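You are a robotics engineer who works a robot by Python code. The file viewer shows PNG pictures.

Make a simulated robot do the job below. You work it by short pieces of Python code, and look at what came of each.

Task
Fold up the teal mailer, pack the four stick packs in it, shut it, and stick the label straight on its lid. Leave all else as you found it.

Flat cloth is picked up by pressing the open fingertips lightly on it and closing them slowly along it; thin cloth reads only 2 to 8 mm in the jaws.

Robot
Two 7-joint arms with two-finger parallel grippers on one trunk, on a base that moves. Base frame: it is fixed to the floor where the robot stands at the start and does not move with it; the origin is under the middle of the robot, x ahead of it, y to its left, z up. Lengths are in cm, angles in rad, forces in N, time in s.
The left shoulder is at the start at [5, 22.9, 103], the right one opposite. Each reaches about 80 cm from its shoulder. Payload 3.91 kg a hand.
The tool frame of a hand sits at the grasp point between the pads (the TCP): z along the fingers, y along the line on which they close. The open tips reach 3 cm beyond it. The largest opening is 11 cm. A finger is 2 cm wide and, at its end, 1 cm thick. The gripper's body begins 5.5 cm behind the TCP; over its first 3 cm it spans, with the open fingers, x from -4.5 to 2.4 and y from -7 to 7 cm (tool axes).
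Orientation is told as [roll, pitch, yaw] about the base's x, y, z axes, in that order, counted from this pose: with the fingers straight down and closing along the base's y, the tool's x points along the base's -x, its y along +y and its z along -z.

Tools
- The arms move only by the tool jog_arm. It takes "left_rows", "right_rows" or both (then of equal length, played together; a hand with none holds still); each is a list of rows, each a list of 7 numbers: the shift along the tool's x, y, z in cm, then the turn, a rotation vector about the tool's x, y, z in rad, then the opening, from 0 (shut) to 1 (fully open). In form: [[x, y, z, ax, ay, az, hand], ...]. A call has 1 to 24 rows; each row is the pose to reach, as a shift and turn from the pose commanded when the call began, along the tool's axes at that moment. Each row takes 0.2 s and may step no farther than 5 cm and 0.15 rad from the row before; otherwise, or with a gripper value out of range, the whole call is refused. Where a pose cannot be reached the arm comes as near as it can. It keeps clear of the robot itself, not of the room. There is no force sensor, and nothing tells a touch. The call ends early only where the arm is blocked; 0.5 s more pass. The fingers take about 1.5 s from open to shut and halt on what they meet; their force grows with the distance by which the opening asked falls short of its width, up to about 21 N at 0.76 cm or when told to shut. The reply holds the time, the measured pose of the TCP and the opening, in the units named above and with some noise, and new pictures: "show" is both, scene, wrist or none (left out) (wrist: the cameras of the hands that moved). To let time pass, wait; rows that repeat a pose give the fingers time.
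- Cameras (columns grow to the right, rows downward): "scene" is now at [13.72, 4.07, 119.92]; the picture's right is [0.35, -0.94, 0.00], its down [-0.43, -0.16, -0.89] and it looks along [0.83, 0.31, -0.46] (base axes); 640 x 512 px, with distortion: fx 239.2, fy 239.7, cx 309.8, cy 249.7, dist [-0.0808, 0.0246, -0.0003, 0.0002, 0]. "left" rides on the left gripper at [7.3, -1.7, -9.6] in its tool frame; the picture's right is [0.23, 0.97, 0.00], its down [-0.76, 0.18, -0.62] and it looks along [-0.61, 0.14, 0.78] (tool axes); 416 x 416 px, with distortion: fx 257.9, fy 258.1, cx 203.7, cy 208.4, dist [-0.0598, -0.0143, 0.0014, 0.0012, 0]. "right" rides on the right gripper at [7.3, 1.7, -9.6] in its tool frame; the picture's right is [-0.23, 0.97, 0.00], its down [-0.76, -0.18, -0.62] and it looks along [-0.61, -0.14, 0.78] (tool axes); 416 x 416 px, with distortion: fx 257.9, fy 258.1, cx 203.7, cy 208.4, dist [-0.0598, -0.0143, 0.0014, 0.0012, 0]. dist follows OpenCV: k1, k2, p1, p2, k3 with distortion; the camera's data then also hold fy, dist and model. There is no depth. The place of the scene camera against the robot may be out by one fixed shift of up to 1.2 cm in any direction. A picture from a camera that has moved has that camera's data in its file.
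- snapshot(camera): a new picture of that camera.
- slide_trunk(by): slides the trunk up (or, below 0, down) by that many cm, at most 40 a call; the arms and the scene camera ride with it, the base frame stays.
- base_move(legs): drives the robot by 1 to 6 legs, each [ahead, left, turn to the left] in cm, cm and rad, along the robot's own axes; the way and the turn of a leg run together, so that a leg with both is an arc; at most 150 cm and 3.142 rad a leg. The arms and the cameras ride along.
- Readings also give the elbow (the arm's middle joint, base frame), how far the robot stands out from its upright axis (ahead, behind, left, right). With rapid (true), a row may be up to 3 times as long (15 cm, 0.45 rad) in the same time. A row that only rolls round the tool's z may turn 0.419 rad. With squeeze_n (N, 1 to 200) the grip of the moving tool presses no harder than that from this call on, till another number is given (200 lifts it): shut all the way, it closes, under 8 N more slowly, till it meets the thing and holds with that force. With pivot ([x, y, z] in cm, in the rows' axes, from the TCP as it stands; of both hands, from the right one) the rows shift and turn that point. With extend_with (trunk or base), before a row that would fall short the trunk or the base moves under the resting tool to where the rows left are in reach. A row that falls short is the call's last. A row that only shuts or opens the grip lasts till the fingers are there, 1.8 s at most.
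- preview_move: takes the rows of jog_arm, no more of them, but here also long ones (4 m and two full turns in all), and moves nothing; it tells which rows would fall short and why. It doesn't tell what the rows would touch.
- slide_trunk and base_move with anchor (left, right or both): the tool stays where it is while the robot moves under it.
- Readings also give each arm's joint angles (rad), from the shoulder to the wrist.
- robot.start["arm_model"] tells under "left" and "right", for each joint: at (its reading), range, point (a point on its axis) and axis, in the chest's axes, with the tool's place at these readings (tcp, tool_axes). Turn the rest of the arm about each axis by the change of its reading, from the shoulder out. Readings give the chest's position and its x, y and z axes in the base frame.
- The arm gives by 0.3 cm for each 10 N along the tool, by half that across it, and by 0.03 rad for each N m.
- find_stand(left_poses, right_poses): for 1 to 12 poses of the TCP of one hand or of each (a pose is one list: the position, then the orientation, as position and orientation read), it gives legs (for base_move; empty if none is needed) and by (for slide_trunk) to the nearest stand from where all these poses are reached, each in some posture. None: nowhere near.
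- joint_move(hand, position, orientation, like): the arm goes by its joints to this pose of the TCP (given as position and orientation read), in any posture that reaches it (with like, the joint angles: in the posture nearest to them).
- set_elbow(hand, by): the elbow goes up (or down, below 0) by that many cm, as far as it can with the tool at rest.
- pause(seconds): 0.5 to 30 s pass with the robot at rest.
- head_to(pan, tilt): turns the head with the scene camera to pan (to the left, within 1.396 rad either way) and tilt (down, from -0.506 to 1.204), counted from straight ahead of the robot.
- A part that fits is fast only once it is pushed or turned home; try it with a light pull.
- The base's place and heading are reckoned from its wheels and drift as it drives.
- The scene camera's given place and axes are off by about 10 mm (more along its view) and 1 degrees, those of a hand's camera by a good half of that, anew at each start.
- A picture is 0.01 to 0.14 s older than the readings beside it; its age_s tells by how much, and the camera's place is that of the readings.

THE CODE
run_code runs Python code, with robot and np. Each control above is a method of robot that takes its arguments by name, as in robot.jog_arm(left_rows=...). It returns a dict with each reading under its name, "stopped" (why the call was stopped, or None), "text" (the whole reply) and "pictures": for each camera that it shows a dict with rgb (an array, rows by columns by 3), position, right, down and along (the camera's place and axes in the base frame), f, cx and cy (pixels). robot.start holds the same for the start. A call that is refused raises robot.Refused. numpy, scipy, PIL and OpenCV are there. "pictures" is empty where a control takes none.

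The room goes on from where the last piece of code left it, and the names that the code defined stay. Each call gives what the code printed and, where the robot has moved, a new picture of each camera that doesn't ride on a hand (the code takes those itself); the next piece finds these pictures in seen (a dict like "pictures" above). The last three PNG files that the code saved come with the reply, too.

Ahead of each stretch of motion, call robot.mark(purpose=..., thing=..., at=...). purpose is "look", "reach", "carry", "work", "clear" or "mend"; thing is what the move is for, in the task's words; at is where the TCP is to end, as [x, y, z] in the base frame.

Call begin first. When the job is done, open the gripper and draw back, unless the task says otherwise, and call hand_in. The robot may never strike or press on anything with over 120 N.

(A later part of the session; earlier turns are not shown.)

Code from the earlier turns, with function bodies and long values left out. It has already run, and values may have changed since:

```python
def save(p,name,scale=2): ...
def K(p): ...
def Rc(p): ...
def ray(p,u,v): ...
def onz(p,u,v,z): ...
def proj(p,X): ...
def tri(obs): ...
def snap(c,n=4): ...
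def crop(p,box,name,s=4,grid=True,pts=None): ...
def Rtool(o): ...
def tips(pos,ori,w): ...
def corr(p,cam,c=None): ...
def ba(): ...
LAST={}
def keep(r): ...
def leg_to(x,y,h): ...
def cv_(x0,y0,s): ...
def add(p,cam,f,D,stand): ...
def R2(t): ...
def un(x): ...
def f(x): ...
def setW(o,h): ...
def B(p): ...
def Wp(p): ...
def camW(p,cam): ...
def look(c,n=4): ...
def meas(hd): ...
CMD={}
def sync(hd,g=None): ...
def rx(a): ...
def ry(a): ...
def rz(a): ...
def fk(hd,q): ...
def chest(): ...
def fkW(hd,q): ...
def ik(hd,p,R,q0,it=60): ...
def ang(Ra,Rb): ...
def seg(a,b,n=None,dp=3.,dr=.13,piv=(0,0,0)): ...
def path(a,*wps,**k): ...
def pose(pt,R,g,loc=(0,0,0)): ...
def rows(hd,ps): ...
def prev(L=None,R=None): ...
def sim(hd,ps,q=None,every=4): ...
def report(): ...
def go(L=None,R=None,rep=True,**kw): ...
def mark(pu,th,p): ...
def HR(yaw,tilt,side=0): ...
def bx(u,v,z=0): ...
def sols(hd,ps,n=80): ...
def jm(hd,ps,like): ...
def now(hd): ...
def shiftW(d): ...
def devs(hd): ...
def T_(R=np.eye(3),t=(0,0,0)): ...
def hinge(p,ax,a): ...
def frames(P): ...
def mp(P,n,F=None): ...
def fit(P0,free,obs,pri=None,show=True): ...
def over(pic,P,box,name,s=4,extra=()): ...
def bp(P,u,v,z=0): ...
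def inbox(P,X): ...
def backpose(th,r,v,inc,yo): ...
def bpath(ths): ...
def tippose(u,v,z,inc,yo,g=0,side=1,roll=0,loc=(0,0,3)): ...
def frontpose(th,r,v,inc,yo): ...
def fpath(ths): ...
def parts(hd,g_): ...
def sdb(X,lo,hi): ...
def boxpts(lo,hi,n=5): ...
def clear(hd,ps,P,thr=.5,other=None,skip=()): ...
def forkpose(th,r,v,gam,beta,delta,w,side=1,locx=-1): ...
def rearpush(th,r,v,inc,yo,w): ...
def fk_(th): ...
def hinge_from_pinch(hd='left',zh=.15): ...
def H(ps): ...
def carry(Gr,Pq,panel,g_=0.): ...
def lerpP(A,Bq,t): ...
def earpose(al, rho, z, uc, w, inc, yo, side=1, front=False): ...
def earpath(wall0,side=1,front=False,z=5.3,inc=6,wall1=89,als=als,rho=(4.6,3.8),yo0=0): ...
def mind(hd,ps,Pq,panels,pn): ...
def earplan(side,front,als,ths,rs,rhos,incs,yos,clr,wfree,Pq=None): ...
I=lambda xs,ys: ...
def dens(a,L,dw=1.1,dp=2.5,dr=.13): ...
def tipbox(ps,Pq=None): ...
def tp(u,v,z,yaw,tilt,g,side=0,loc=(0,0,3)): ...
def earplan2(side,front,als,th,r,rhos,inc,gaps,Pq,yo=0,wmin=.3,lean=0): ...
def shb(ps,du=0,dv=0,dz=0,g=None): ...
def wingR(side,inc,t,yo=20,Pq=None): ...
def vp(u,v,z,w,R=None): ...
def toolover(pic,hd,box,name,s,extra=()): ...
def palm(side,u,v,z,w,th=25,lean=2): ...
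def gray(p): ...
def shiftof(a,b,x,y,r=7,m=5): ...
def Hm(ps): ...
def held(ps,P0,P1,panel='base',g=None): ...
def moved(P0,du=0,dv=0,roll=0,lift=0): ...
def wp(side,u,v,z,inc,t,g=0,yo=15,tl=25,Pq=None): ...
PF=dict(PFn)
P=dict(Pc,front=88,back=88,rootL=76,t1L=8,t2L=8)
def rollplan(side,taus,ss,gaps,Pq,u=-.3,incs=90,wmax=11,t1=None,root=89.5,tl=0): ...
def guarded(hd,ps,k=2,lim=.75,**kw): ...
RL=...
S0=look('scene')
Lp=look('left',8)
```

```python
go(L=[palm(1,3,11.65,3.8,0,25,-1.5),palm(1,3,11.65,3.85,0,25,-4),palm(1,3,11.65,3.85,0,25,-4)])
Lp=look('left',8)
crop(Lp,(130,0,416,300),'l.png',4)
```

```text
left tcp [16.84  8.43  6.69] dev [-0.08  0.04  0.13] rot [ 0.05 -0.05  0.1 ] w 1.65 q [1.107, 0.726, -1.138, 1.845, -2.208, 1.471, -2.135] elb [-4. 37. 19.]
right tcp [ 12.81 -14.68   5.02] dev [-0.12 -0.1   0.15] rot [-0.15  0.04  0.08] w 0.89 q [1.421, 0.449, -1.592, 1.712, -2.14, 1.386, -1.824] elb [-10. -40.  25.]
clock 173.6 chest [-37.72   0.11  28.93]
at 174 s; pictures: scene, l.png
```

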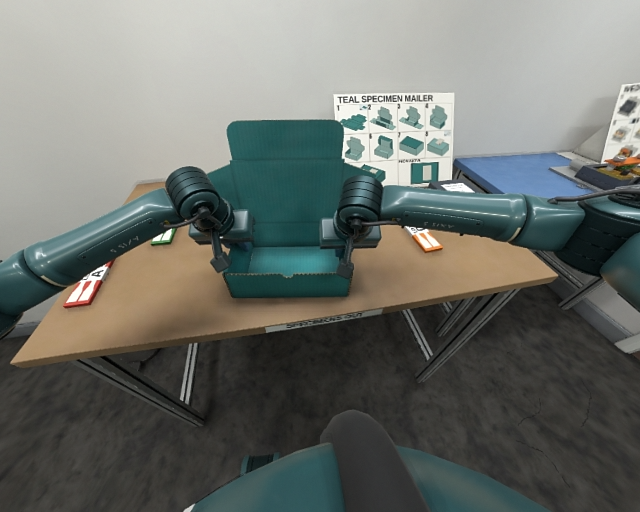

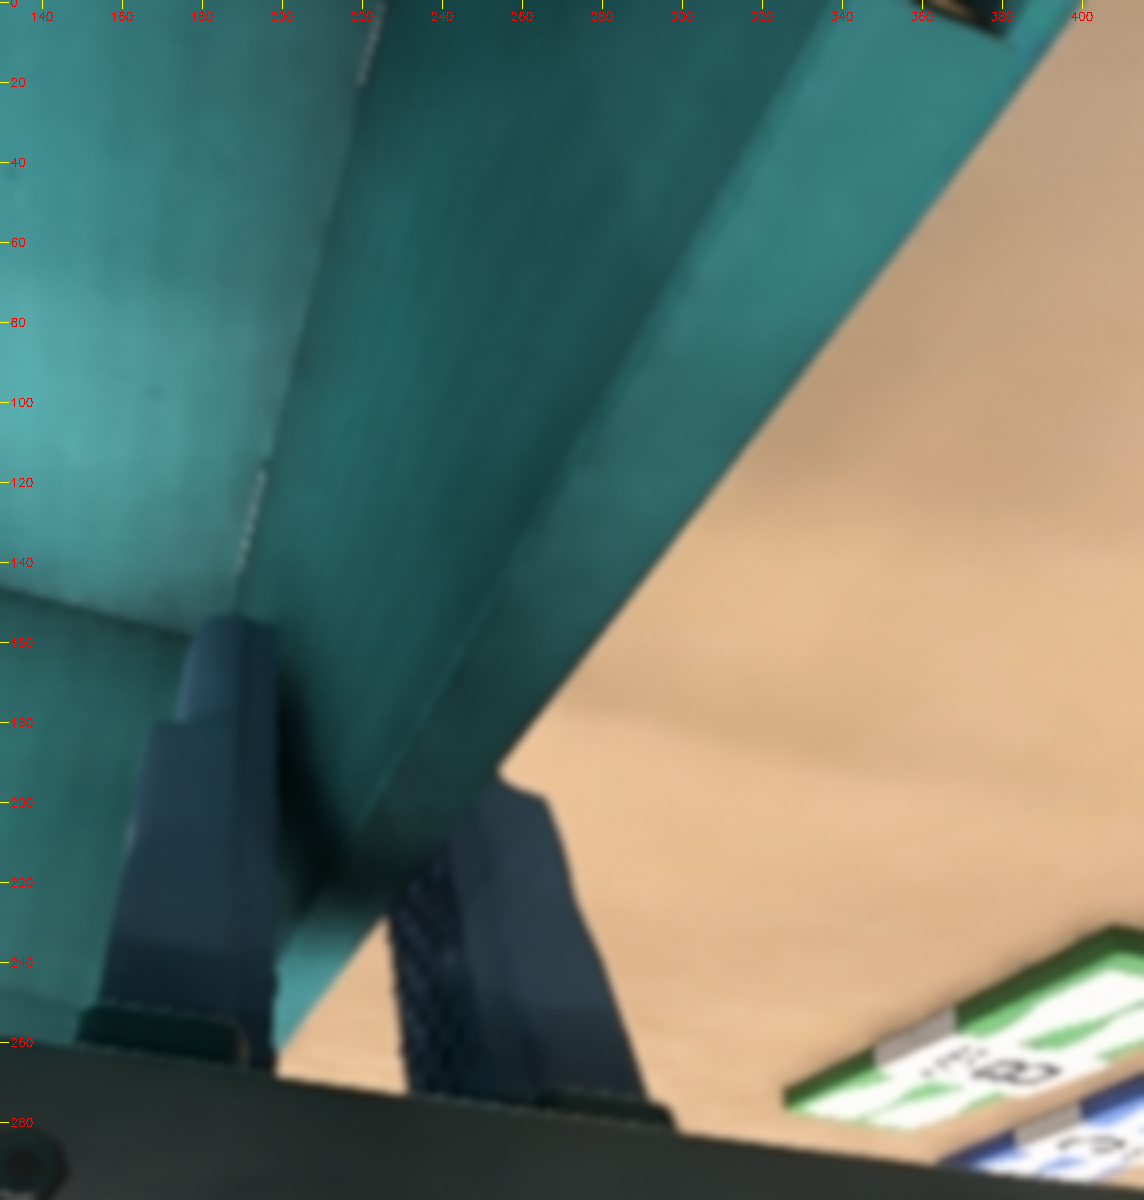

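```python
mark('mend','press left inner wall out lower down',palm(1,3,11.68,2.4,0)[0])
go(L=[palm(1,3,11.45,3.8,2.3,25,-2),palm(1,2.9,11.3,3.0,2.5,24,-.5),palm(1,2.8,11.25,2.1,2.7,23,0),palm(1,2.8,11.25,2.0,2.7,23,0)],rep=False)
print(meas('left')[0]-CMD['left'][0],LAST['left_gripper_width'])
go(L=[palm(1,2.9,11.5,2.25,1.6,24,0),palm(1,3.1,11.75,2.4,.6,25,0),palm(1,3.3,11.85,2.5,0,26,0),palm(1,3.3,11.85,2.5,0,26,0)])
Lp=look('left',8)
crop(Lp,(130,0,416,300),'l.png',4)
```

```text
[-0.07 -0.13  0.02] 2.73
left tcp [17.2   8.37  5.25] dev [0.04 0.01 0.05] rot [-0.18  0.19 -0.51] w 0.98 q [1.107, 0.703, -1.185, 1.824, -2.271, 1.477, -2.138] elb [-4. 37. 18.]
right tcp [ 12.87 -14.77   5.12] dev [-0.06 -0.19  0.25] rot [-0.07 -0.09 -0.73] w 0.89 q [1.419, 0.447, -1.59, 1.709, -2.142, 1.389, -1.813] elb [-10. -39.  25.]
clock 176.4 chest [-37.72   0.12  28.93]
at 176 s; pictures: scene, l.png
```

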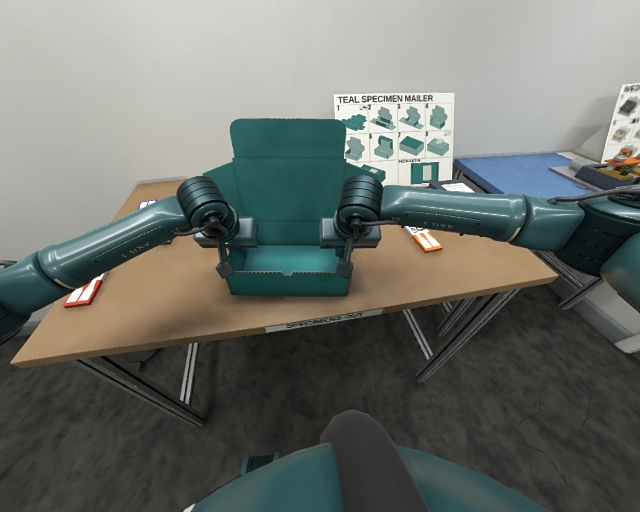

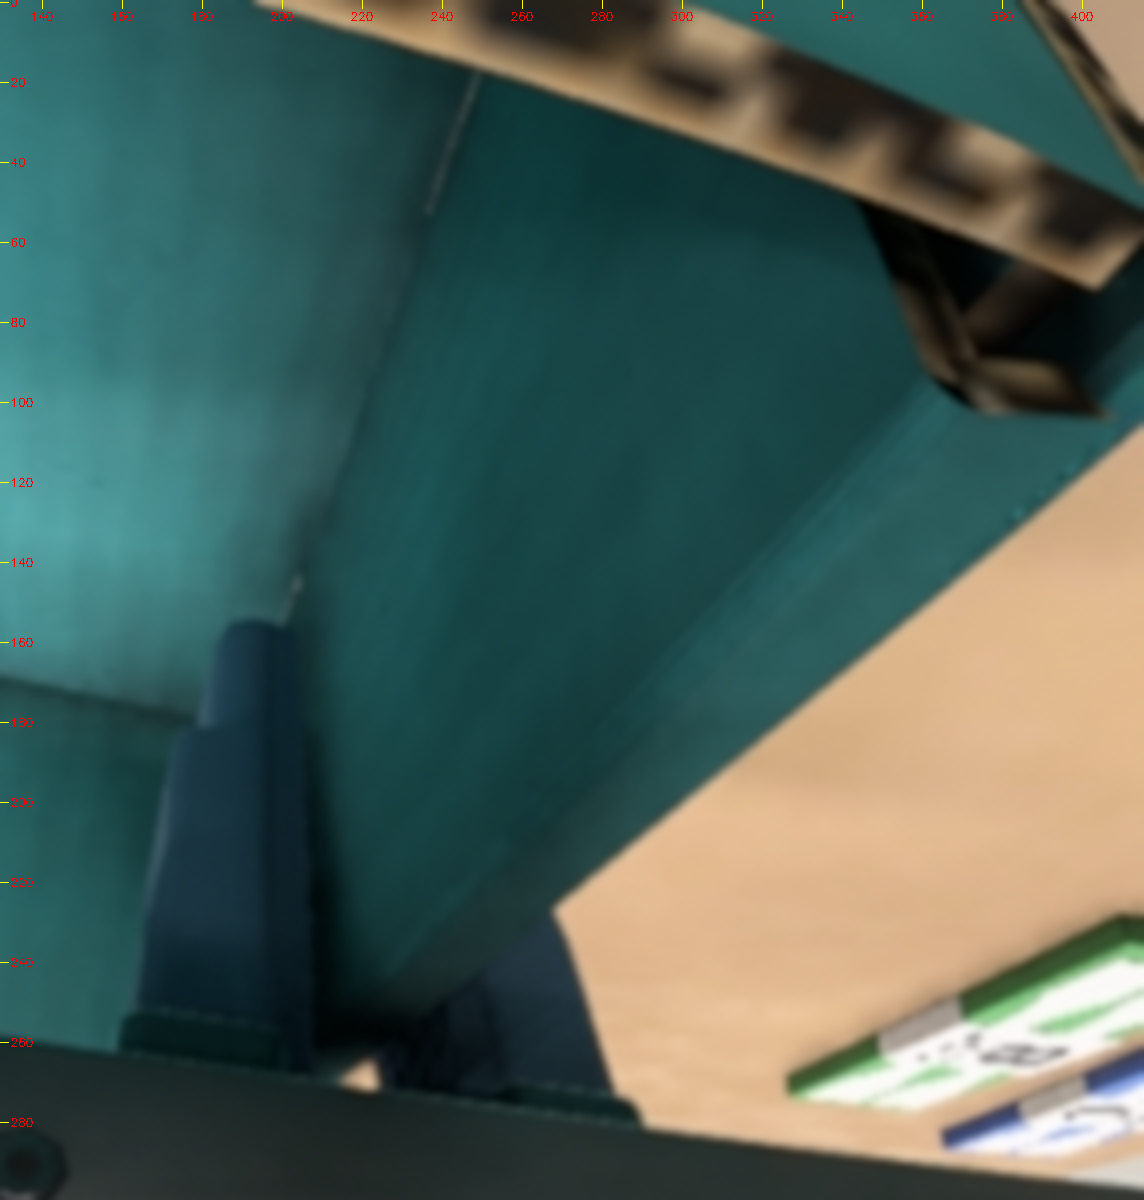

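```python
mark('work','press left inner wall out and its top down till the tabs click',palm(1,3,11.68,1.2,0)[0])
go(L=[palm(1,3.2,11.85,2.3,0,25.5,1),palm(1,3.1,11.85,2.15,0,25,2),palm(1,3.1,11.85,2.15,0,25,2)])
Lp=look('left',8);S0=look('scene')
crop(Lp,(130,0,416,300),'l.png',4);crop(S0,(205,195,315,305),'s.png',9)
```

```text
left tcp [17.03  8.28  5.2 ] dev [ 0.03 -0.01  0.33] rot [-0.92 -0.53 -0.6 ] w 0.91 q [1.114, 0.695, -1.197, 1.822, -2.285, 1.494, -2.136] elb [-4. 36. 18.]
right tcp [ 12.86 -14.83   5.13] dev [-0.07 -0.24  0.26] rot [-0.29  0.18 -0.74] w 0.89 q [1.421, 0.447, -1.59, 1.707, -2.14, 1.391, -1.819] elb [-10. -39.  25.]
clock 177.2 chest [-37.74   0.13  28.93]
at 177 s; pictures: scene, l.png, s.png
```

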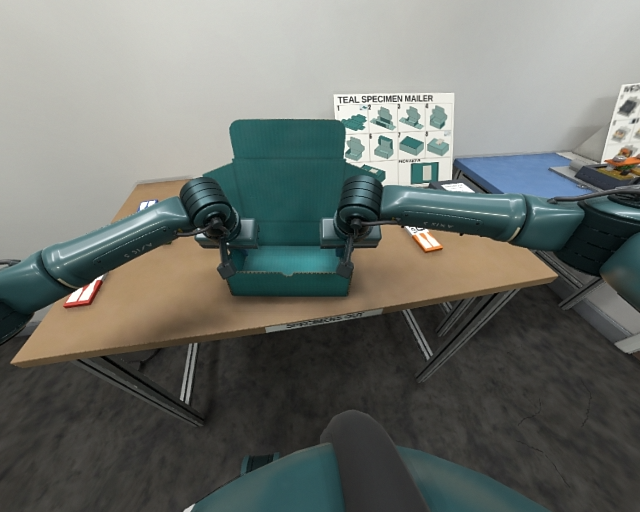

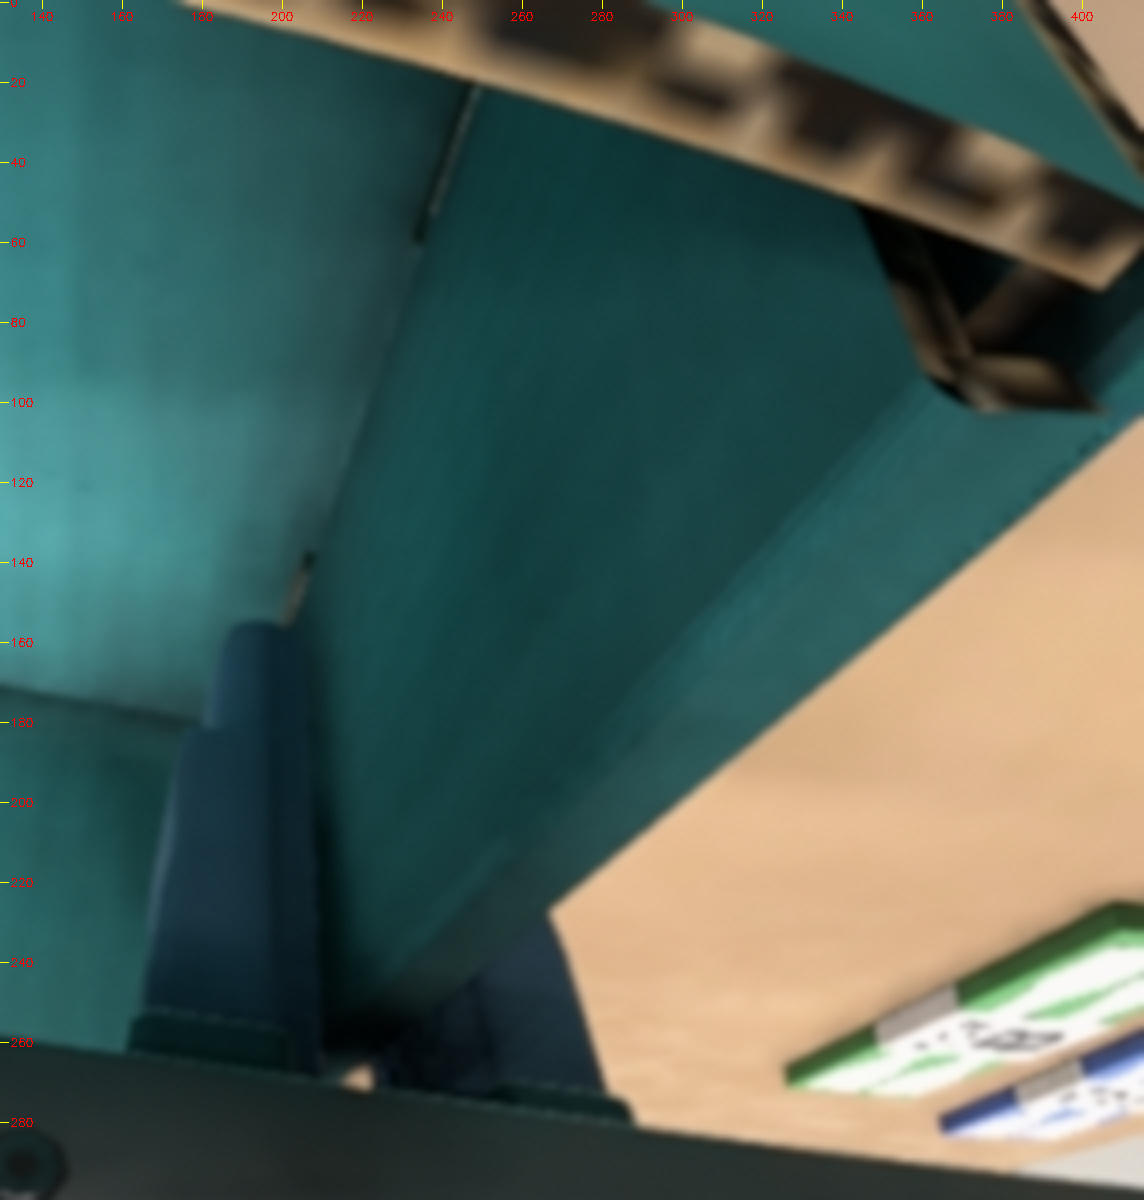

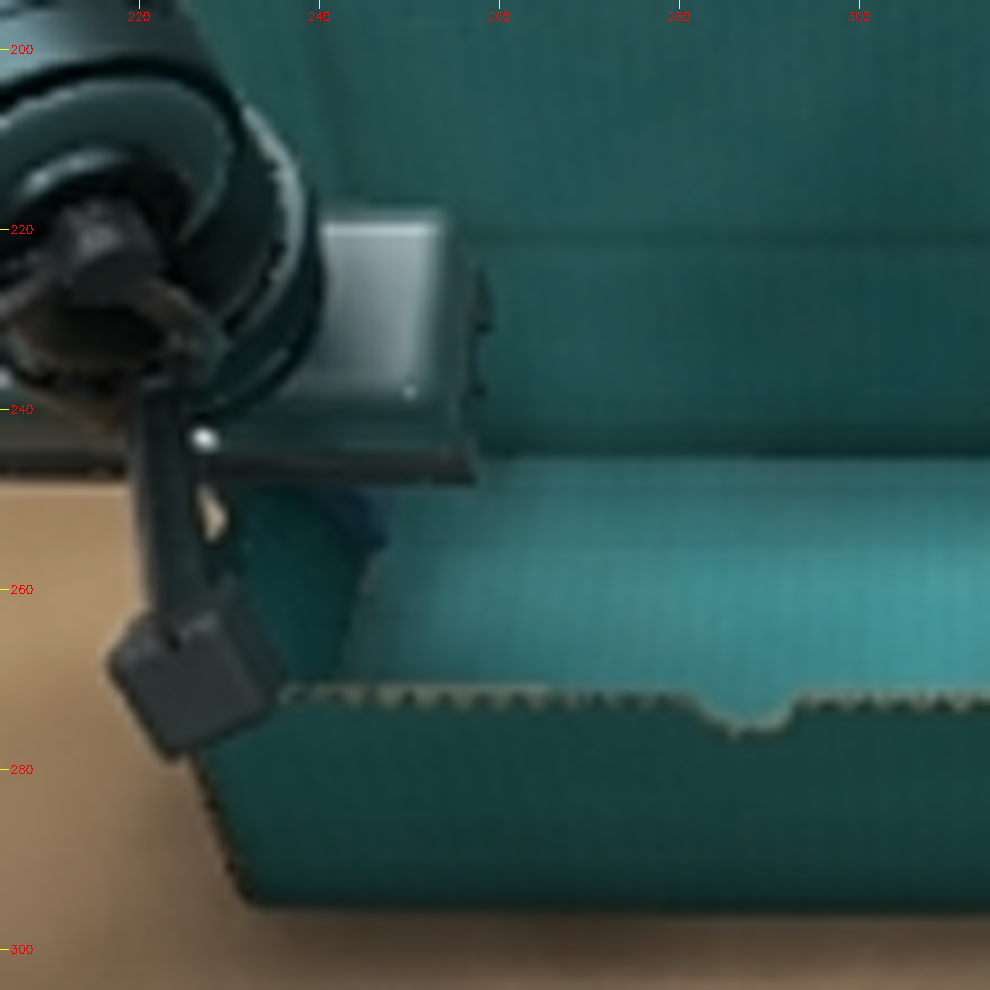

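```python
ok=guarded('left',[palm(1,3.1,11.85,z,0,25,1.5) for z in(1.7,1.2,.7,.2,-.35)],3,lim=1.9,squeeze_n=9)
p,R=meas('left');Z=dict(PF,z=0)
for n,l in[('tipcorner',(1,0,3)),('rail',(2.2,0,-5.3))]: print(n,inbox(Z,p+R@np.array(l,float)))
Lp=look('left',8)
crop(Lp,(130,0,416,300),'l.png',4)
```

```text
0 dev [ 0.09 -0.06  0.98] w 0.97
3 dev [ 0.04 -0.05  1.41] w 0.97
tipcorner [ 2.25 11.77  0.64]
rail [-2.36 11.74  7.64]
at 179 s; pictures: scene, l.png
```

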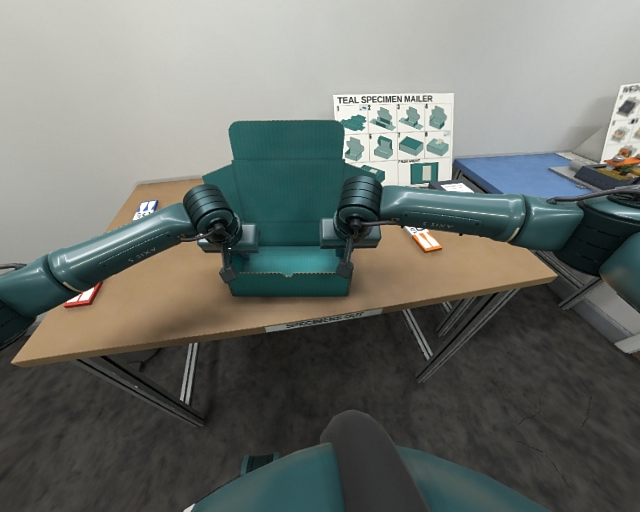

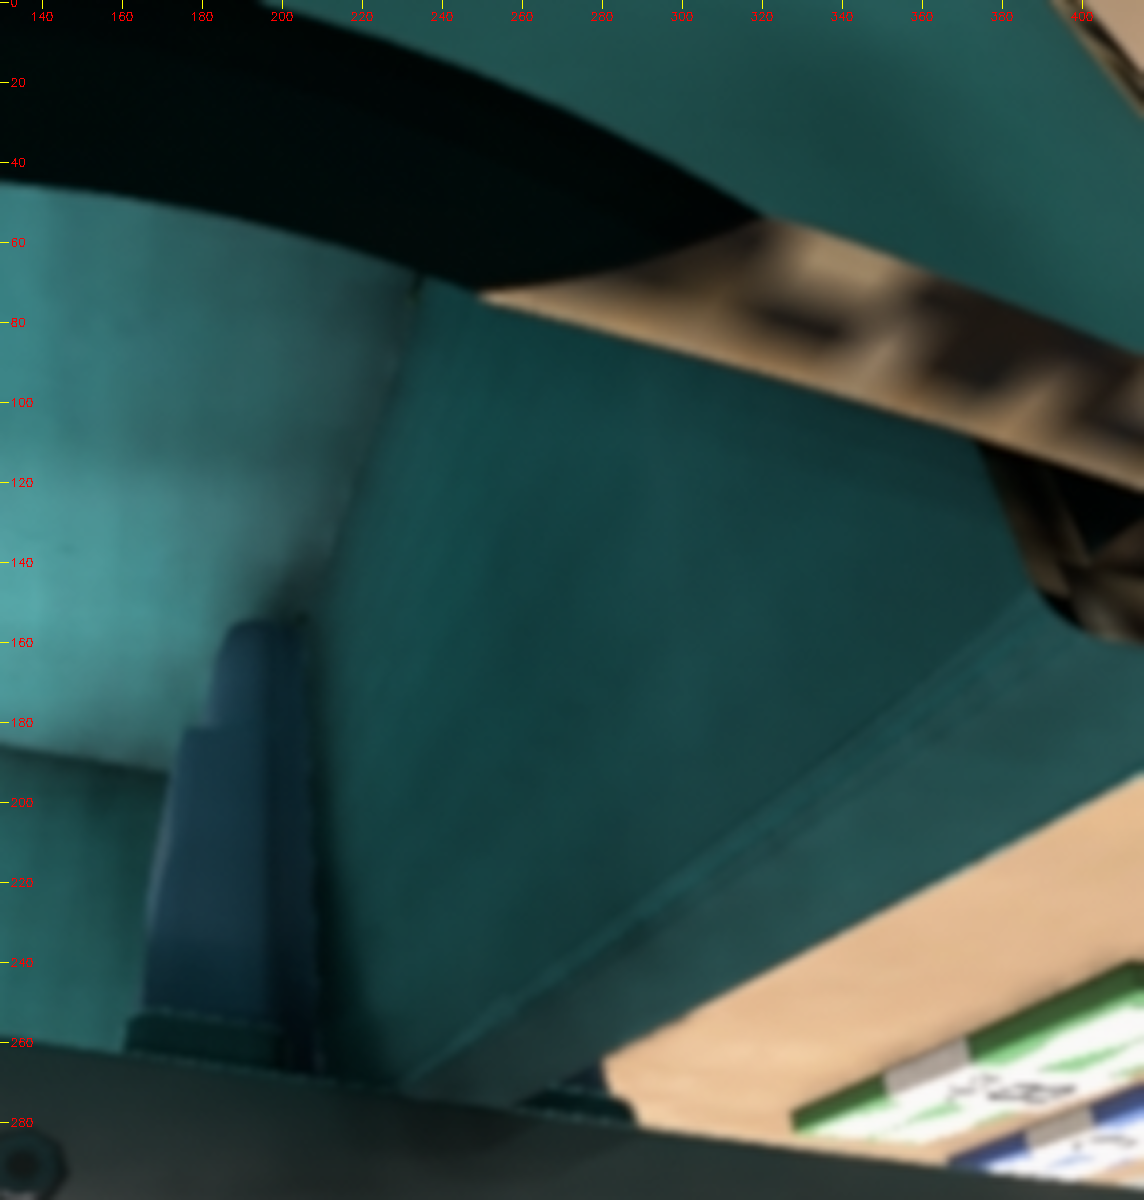

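```python
r0=CMD['right'];print(r0[0]+r0[1]@[0,0,3])
l0=CMD['left']
mark('work','press both side walls of the teal mailer home and check they stay',shb(r0,0,0,-1)[0])
go(L=[(l0[0],l0[1],1.6/11),shb(l0,0,0,.15,2.4/11)]+[shb(l0,0,0,.15,2.4/11)]*2,R=[shb(r0,0,0,-d) for d in(.6,1.2,1.8,2.45)],squeeze_n=9)
for hd in('left','right'):
    p,R=meas(hd);print(hd,'rail',inbox(Z,p+R@np.array([2.2,0,-5.3])))
go(L=[shb(l0,0,0,d,2.4/11) for d in(.15,.15,1.5,3.0,4.0)],R=[shb(r0,0,0,-2.4,1.6/11),shb(r0,0,0,-2.3,2.4/11)]+[shb(r0,0,0,d,2.4/11) for d in(-1,.5,1.5)],squeeze_n=200)
Lp=look('left',8);Rp=look('right',8);S0=look('scene',8)
crop(Lp,(130,0,416,300),'l.png',4);crop(Rp,(0,0,286,300),'r.png',4);crop(S0,(205,195,375,305),'s.png',6)
```

```text
[ 14.18 -14.78   2.15]
left tcp [16.96  8.35  3.7 ] dev [-0.04  0.03  1.18] rot [-0.1   0.26 -0.47] w 2.36 q [1.096, 0.684, -1.215, 1.791, -2.288, 1.475, -2.145] elb [-4. 36. 18.]
right tcp [ 12.69 -14.91   3.86] dev [-0.24 -0.33  1.44] rot [-0.46  0.09 -0.81] w 0.93 q [1.398, 0.442, -1.606, 1.698, -2.166, 1.375, -1.808] elb [-10. -39.  24.]
clock 180.3 chest [-37.98   0.09  28.96]
left rail [-2.43 11.75  7.59]
right rail [ -2.82 -11.8    7.73]
left tcp [16.92  8.14  6.49] dev [-0.08 -0.17  0.12] rot [ 0.26 -0.33 -0.08] w 2.36 q [1.148, 0.684, -1.196, 1.827, -2.257, 1.539, -2.128] elb [-3. 36. 19.]
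right tcp [ 12.87 -14.5    6.44] dev [-0.06  0.08  0.07] rot [ 0.08  0.18 -0.22] w 2.43 q [1.443, 0.449, -1.578, 1.717, -2.114, 1.407, -1.827] elb [-10. -39.  25.]
clock 182.2 chest [-37.72   0.08  28.92]
at 182 s; pictures: scene, l.png, r.png, s.png
```

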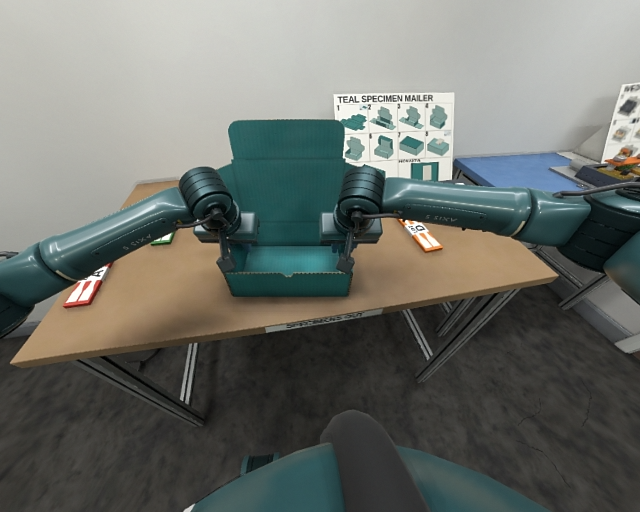

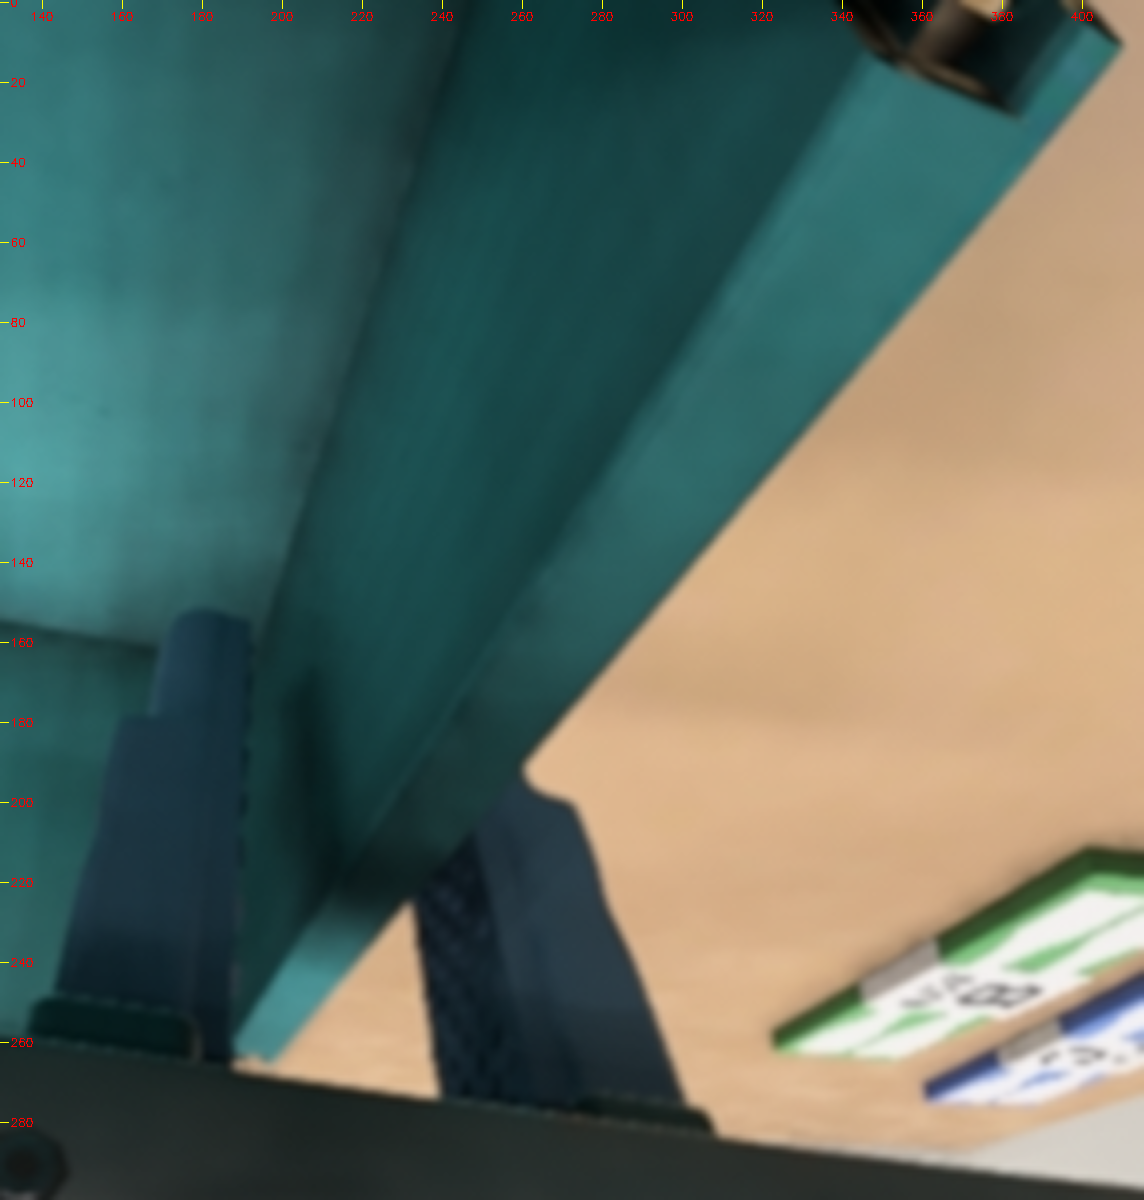

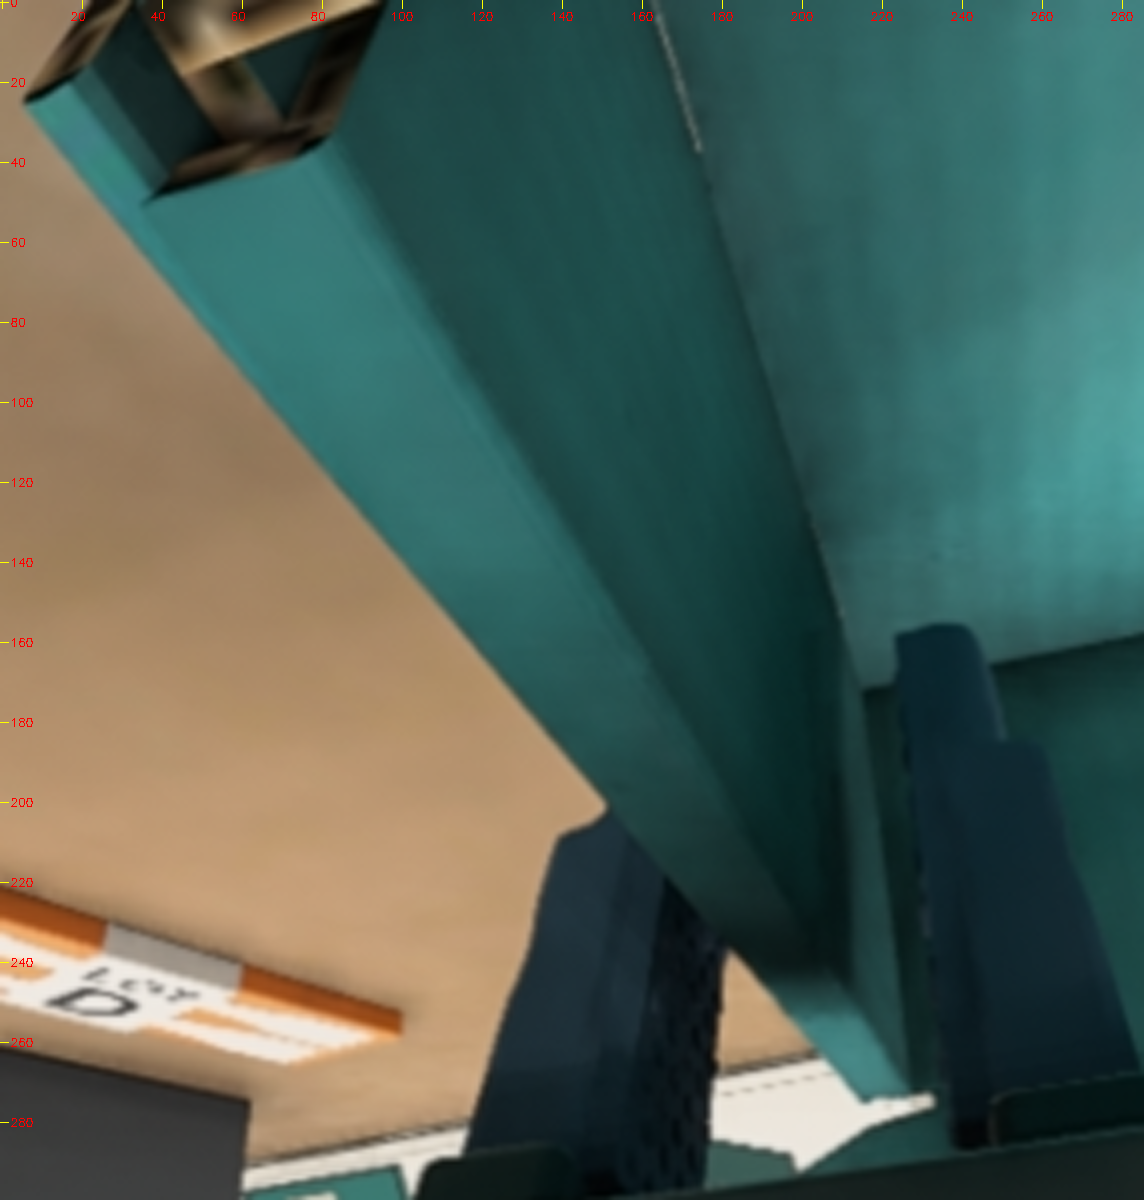

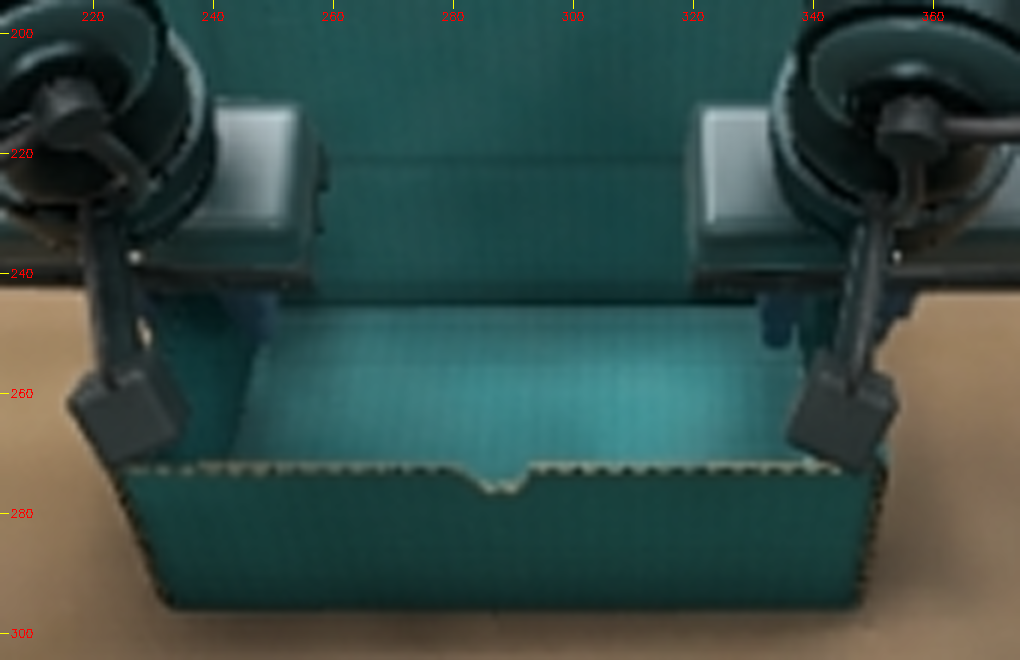

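```python
crop(Rp,(0,0,110,70),'r.png',10);crop(Lp,(306,0,416,70),'l.png',10)
def rayb(pic,x,y):
    a=inbox(Z,onz(pic,x,y,7.9));b=inbox(Z,onz(pic,x,y,0));return a,(b-a)/(b-a)[2]
for nm,pic,cv,o,i in(('R',Rp,cv_(0,0,4),(145,203),(335,140)),('L',Lp,cv_(130,0,4),(1015,115),(868,55))):
    a,d=rayb(pic,*cv(*o));b,e=rayb(pic,*cv(*i));t=(a[0]-b[0])/e[0];print(nm,a,b+t*e,d,e)
```

```text
R [ -7.31 -11.92   7.9 ] [ -7.31 -11.19   7.97] [-0.42  0.64  1.  ] [-0.42  0.44  1.  ]
L [-7.52 12.06  7.9 ] [-7.52 11.42  7.9 ] [-0.34 -0.68  1.  ] [-0.33 -0.52  1.  ]
at 182 s; pictures: r.png, l.png
```

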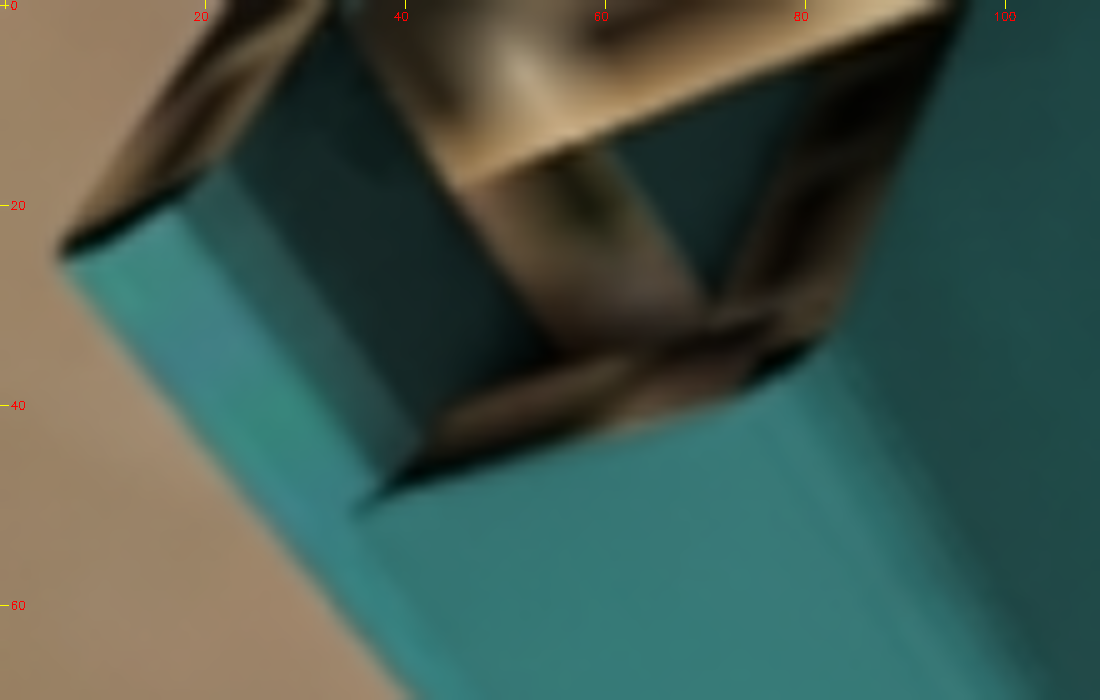

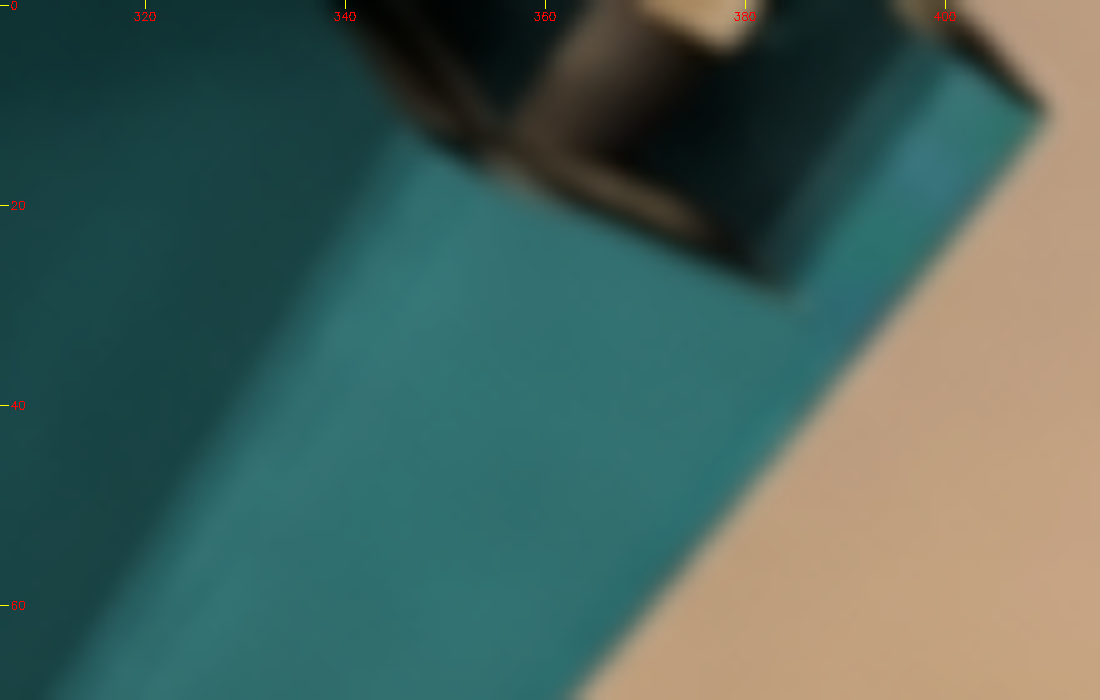

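```python
def enh(pic,box,name,s,gain=3):
    q=dict(pic);a=pic['rgb'].astype(float);x0,y0,x1,y1=box;sub=a[y0:y1,x0:x1];m=sub.mean((0,1));q['rgb']=np.clip((a-m)*gain+120,0,255).astype(np.uint8);crop(q,box,name,s)
Lp=look('left',12);Rp=look('right',12)
enh(Lp,(185,0,265,160),'l.png',7);enh(Rp,(150,0,230,160),'r.png',7)
for nm,pic,s in(('L',Lp,1),('R',Rp,-1)):
    print(nm,[proj(pic,bp(PF,u,s*11.3,.3)).round() for u in(-5.4,-4.1,-2.8,2.8,4.1)])
```

```text
L [array([[256., -31.]]), array([[244.,   5.]]), array([[234.,  36.]]), array([[206., 125.]]), array([[202., 139.]])]
R [array([[146., -29.]]), array([[159.,   7.]]), array([[170.,  39.]]), array([[200., 129.]]), array([[204., 143.]])]
at 182 s; pictures: l.png, r.png
```

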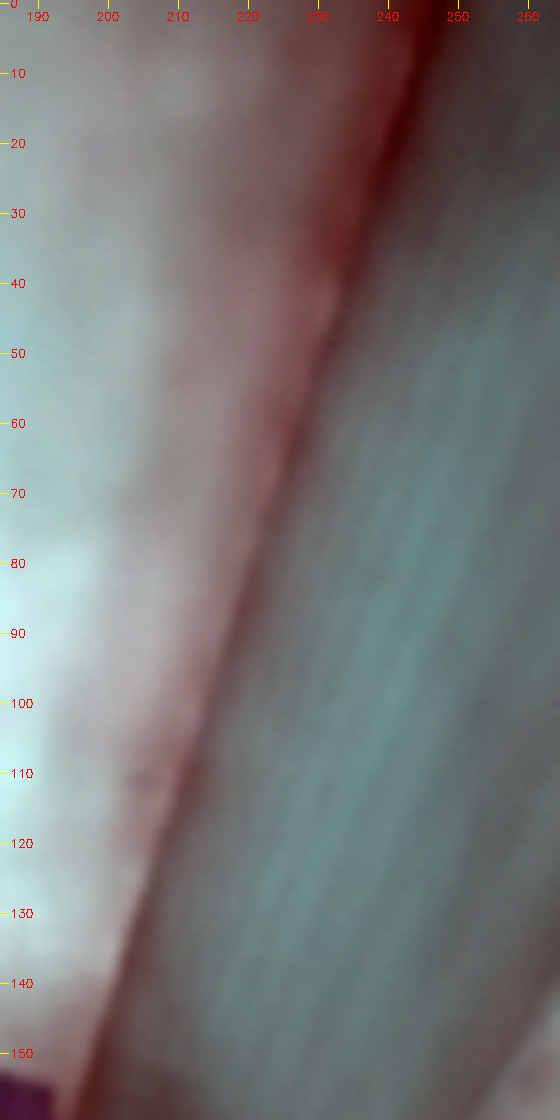

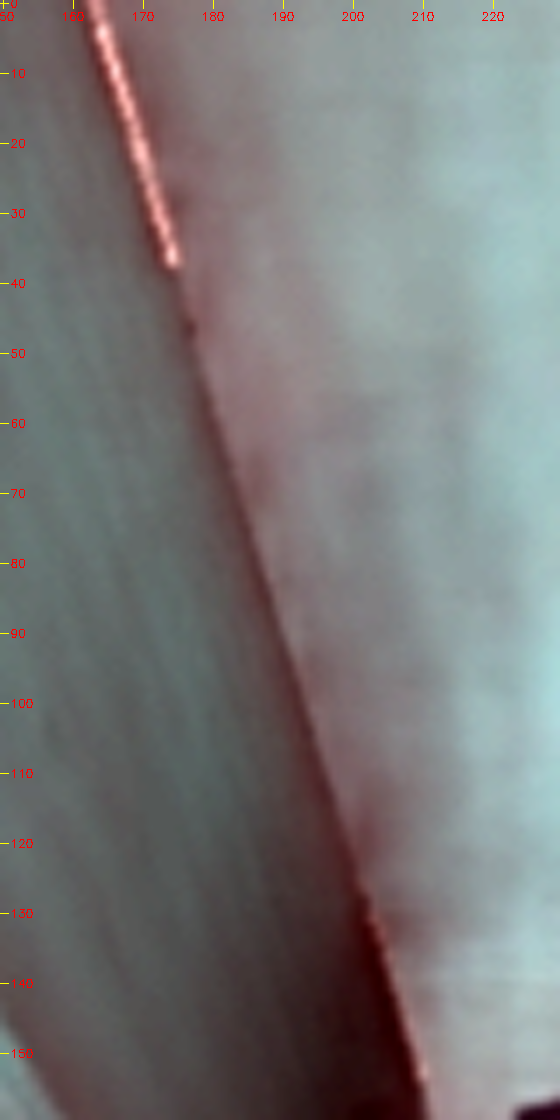

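```python
print(inbox(Z,CMD['right'][0]+CMD['right'][1]@[0,0,3]))
pp=lambda z,w=3.:palm(-1,2,12.2,z,w,28,9)
a=pp(1.3)
for n,l in[('innertip',(1,2.5,3)),('innerpad',(1,1.5,3)),('outerpad top',(0,-1.5,-4)),('rail',(2.2,0,-5.3)),('lens',(7.3,1.7,-9.6))]: print(n,inbox(Z,a[0]+a[1]@np.array(l,float)))
mark('work','press the right inner wall of the teal mailer fully home',a[0])
go(R=seg(CMD['right'],pp(2.1),2)+[pp(1.3),pp(.7),pp(.1)])
p,R=meas('right')
for n,l in[('innertip',(1,2.5,3)),('rail',(2.2,0,-5.3))]: print(n,inbox(Z,p+R@np.array(l,float)))
Rp=look('right',8);crop(Rp,(0,0,286,300),'r.png',4)
```

```text
[  2.86 -11.47   3.65]
innertip [ 1.12 -9.8   0.45]
innerpad [  1.12 -10.79   0.6 ]
outerpad top [ -1.29 -12.71   7.64]
rail [ -3.84 -11.22   7.52]
lens [-10.36  -9.32   8.64]
left tcp [16.8   8.18  6.62] dev [-0.2  -0.13  0.25] rot [ 0.26 -0.33 -0.19] w 2.36 q [1.147, 0.684, -1.197, 1.827, -2.257, 1.538, -2.128] elb [-3. 36. 19.]
right tcp [ 11.69 -14.79   3.92] dev [-0.19 -0.06  1.2 ] rot [ 0.4   0.78 -0.12] w 3.06 q [1.435, 0.386, -1.672, 1.719, -2.215, 1.491, -1.768] elb [ -9. -38.  25.]
clock 183.5 chest [-37.73   0.06  28.97]
innertip [ 0.89 -9.88  0.45]
rail [ -3.97 -11.32   7.59]
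at 184 s; pictures: scene, r.png
```

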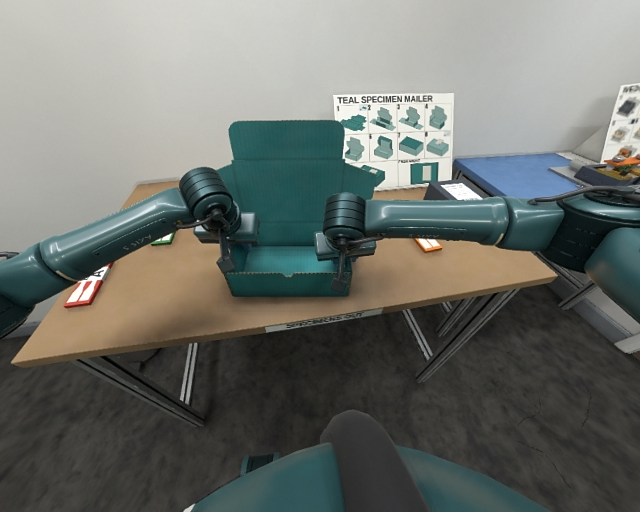

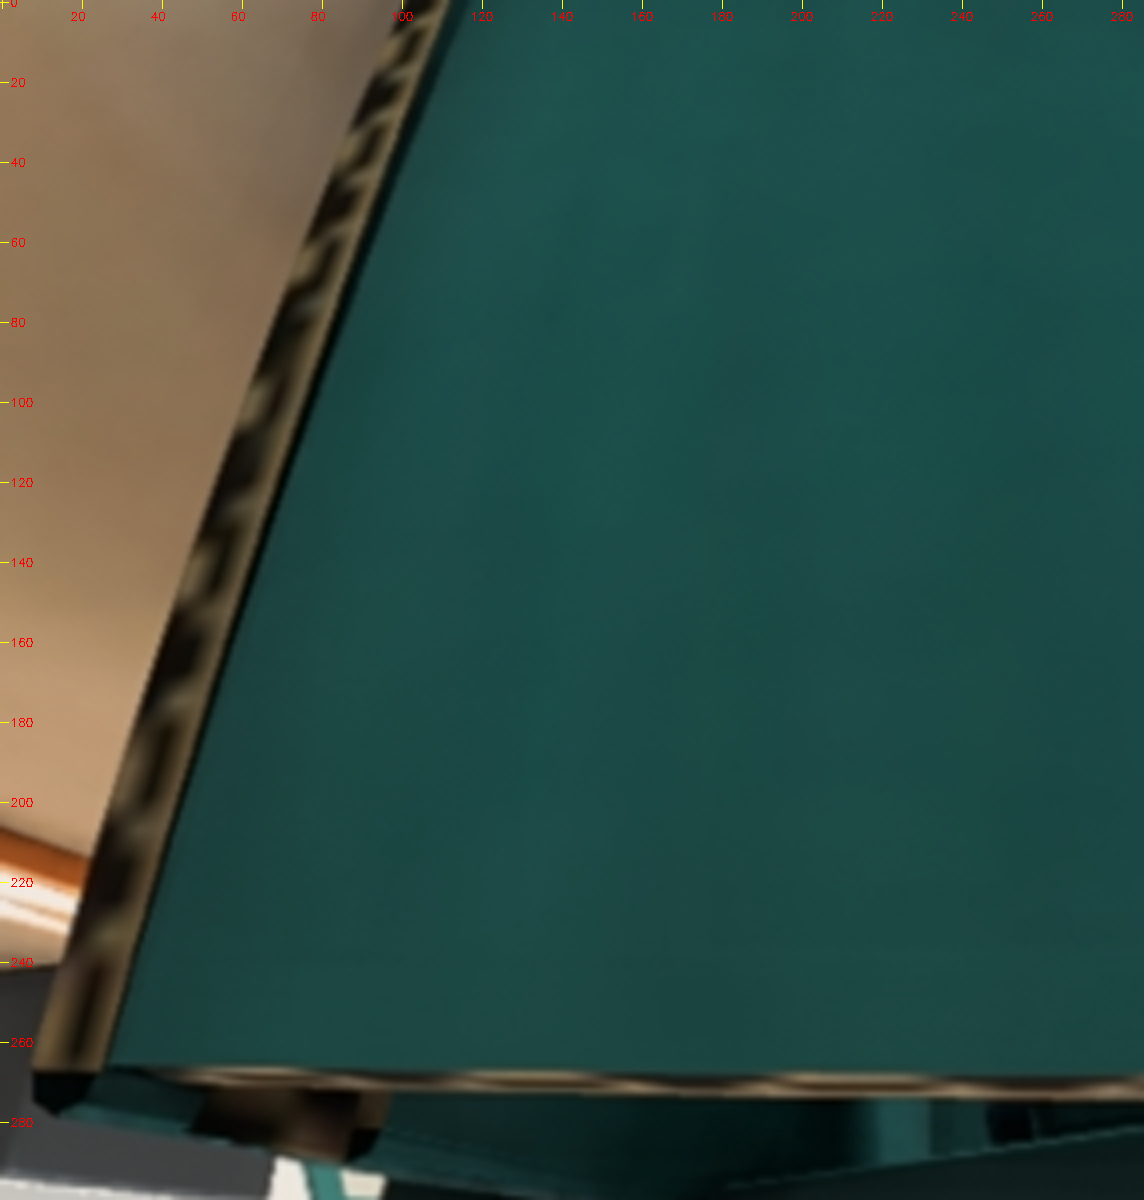

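```python
go(R=[pp(-.1,1.2),pp(-.1,0),pp(-.1,0)],squeeze_n=9)
p,R=meas('right');print('rail',inbox(Z,p+R@np.array([2.2,0,-5.3])))
go(R=[pp(-.1,3),pp(1.2,3)]+seg(pp(1.2,3),palm(-1,3,11.65,4.2,2.8,24,1),2),squeeze_n=200)
Rp=look('right',12);crop(Rp,(0,0,286,300),'r.png',4)
```

```text
left tcp [16.78  8.19  6.64] dev [-0.23 -0.13  0.27] rot [ 0.26 -0.33 -0.19] w 2.36 q [1.148, 0.684, -1.197, 1.827, -2.257, 1.539, -2.128] elb [-3. 36. 19.]
right tcp [ 11.81 -14.72   3.74] dev [-0.08 -0.    1.22] rot [ 0.95  1.19 -0.04] w 1.82 q [1.433, 0.387, -1.669, 1.717, -2.206, 1.484, -1.775] elb [ -9. -38.  25.]
clock 184.8 chest [-37.76   0.05  28.94]
rail [ -3.83 -11.28   7.45]
left tcp [16.92  8.08  6.62] dev [-0.08 -0.24  0.25] rot [ 0.26 -0.33 -0.19] w 2.36 q [1.148, 0.684, -1.197, 1.827, -2.257, 1.539, -2.128] elb [-3. 36. 19.]
right tcp [ 12.92 -14.79   7.13] dev [-0.17 -0.05  0.19] rot [-0.16  0.3   0.03] w 2.81 q [1.464, 0.435, -1.574, 1.698, -2.079, 1.436, -1.841] elb [-10. -39.  26.]
clock 186.5 chest [-37.72   0.11  28.86]
at 187 s; pictures: scene, r.png
```

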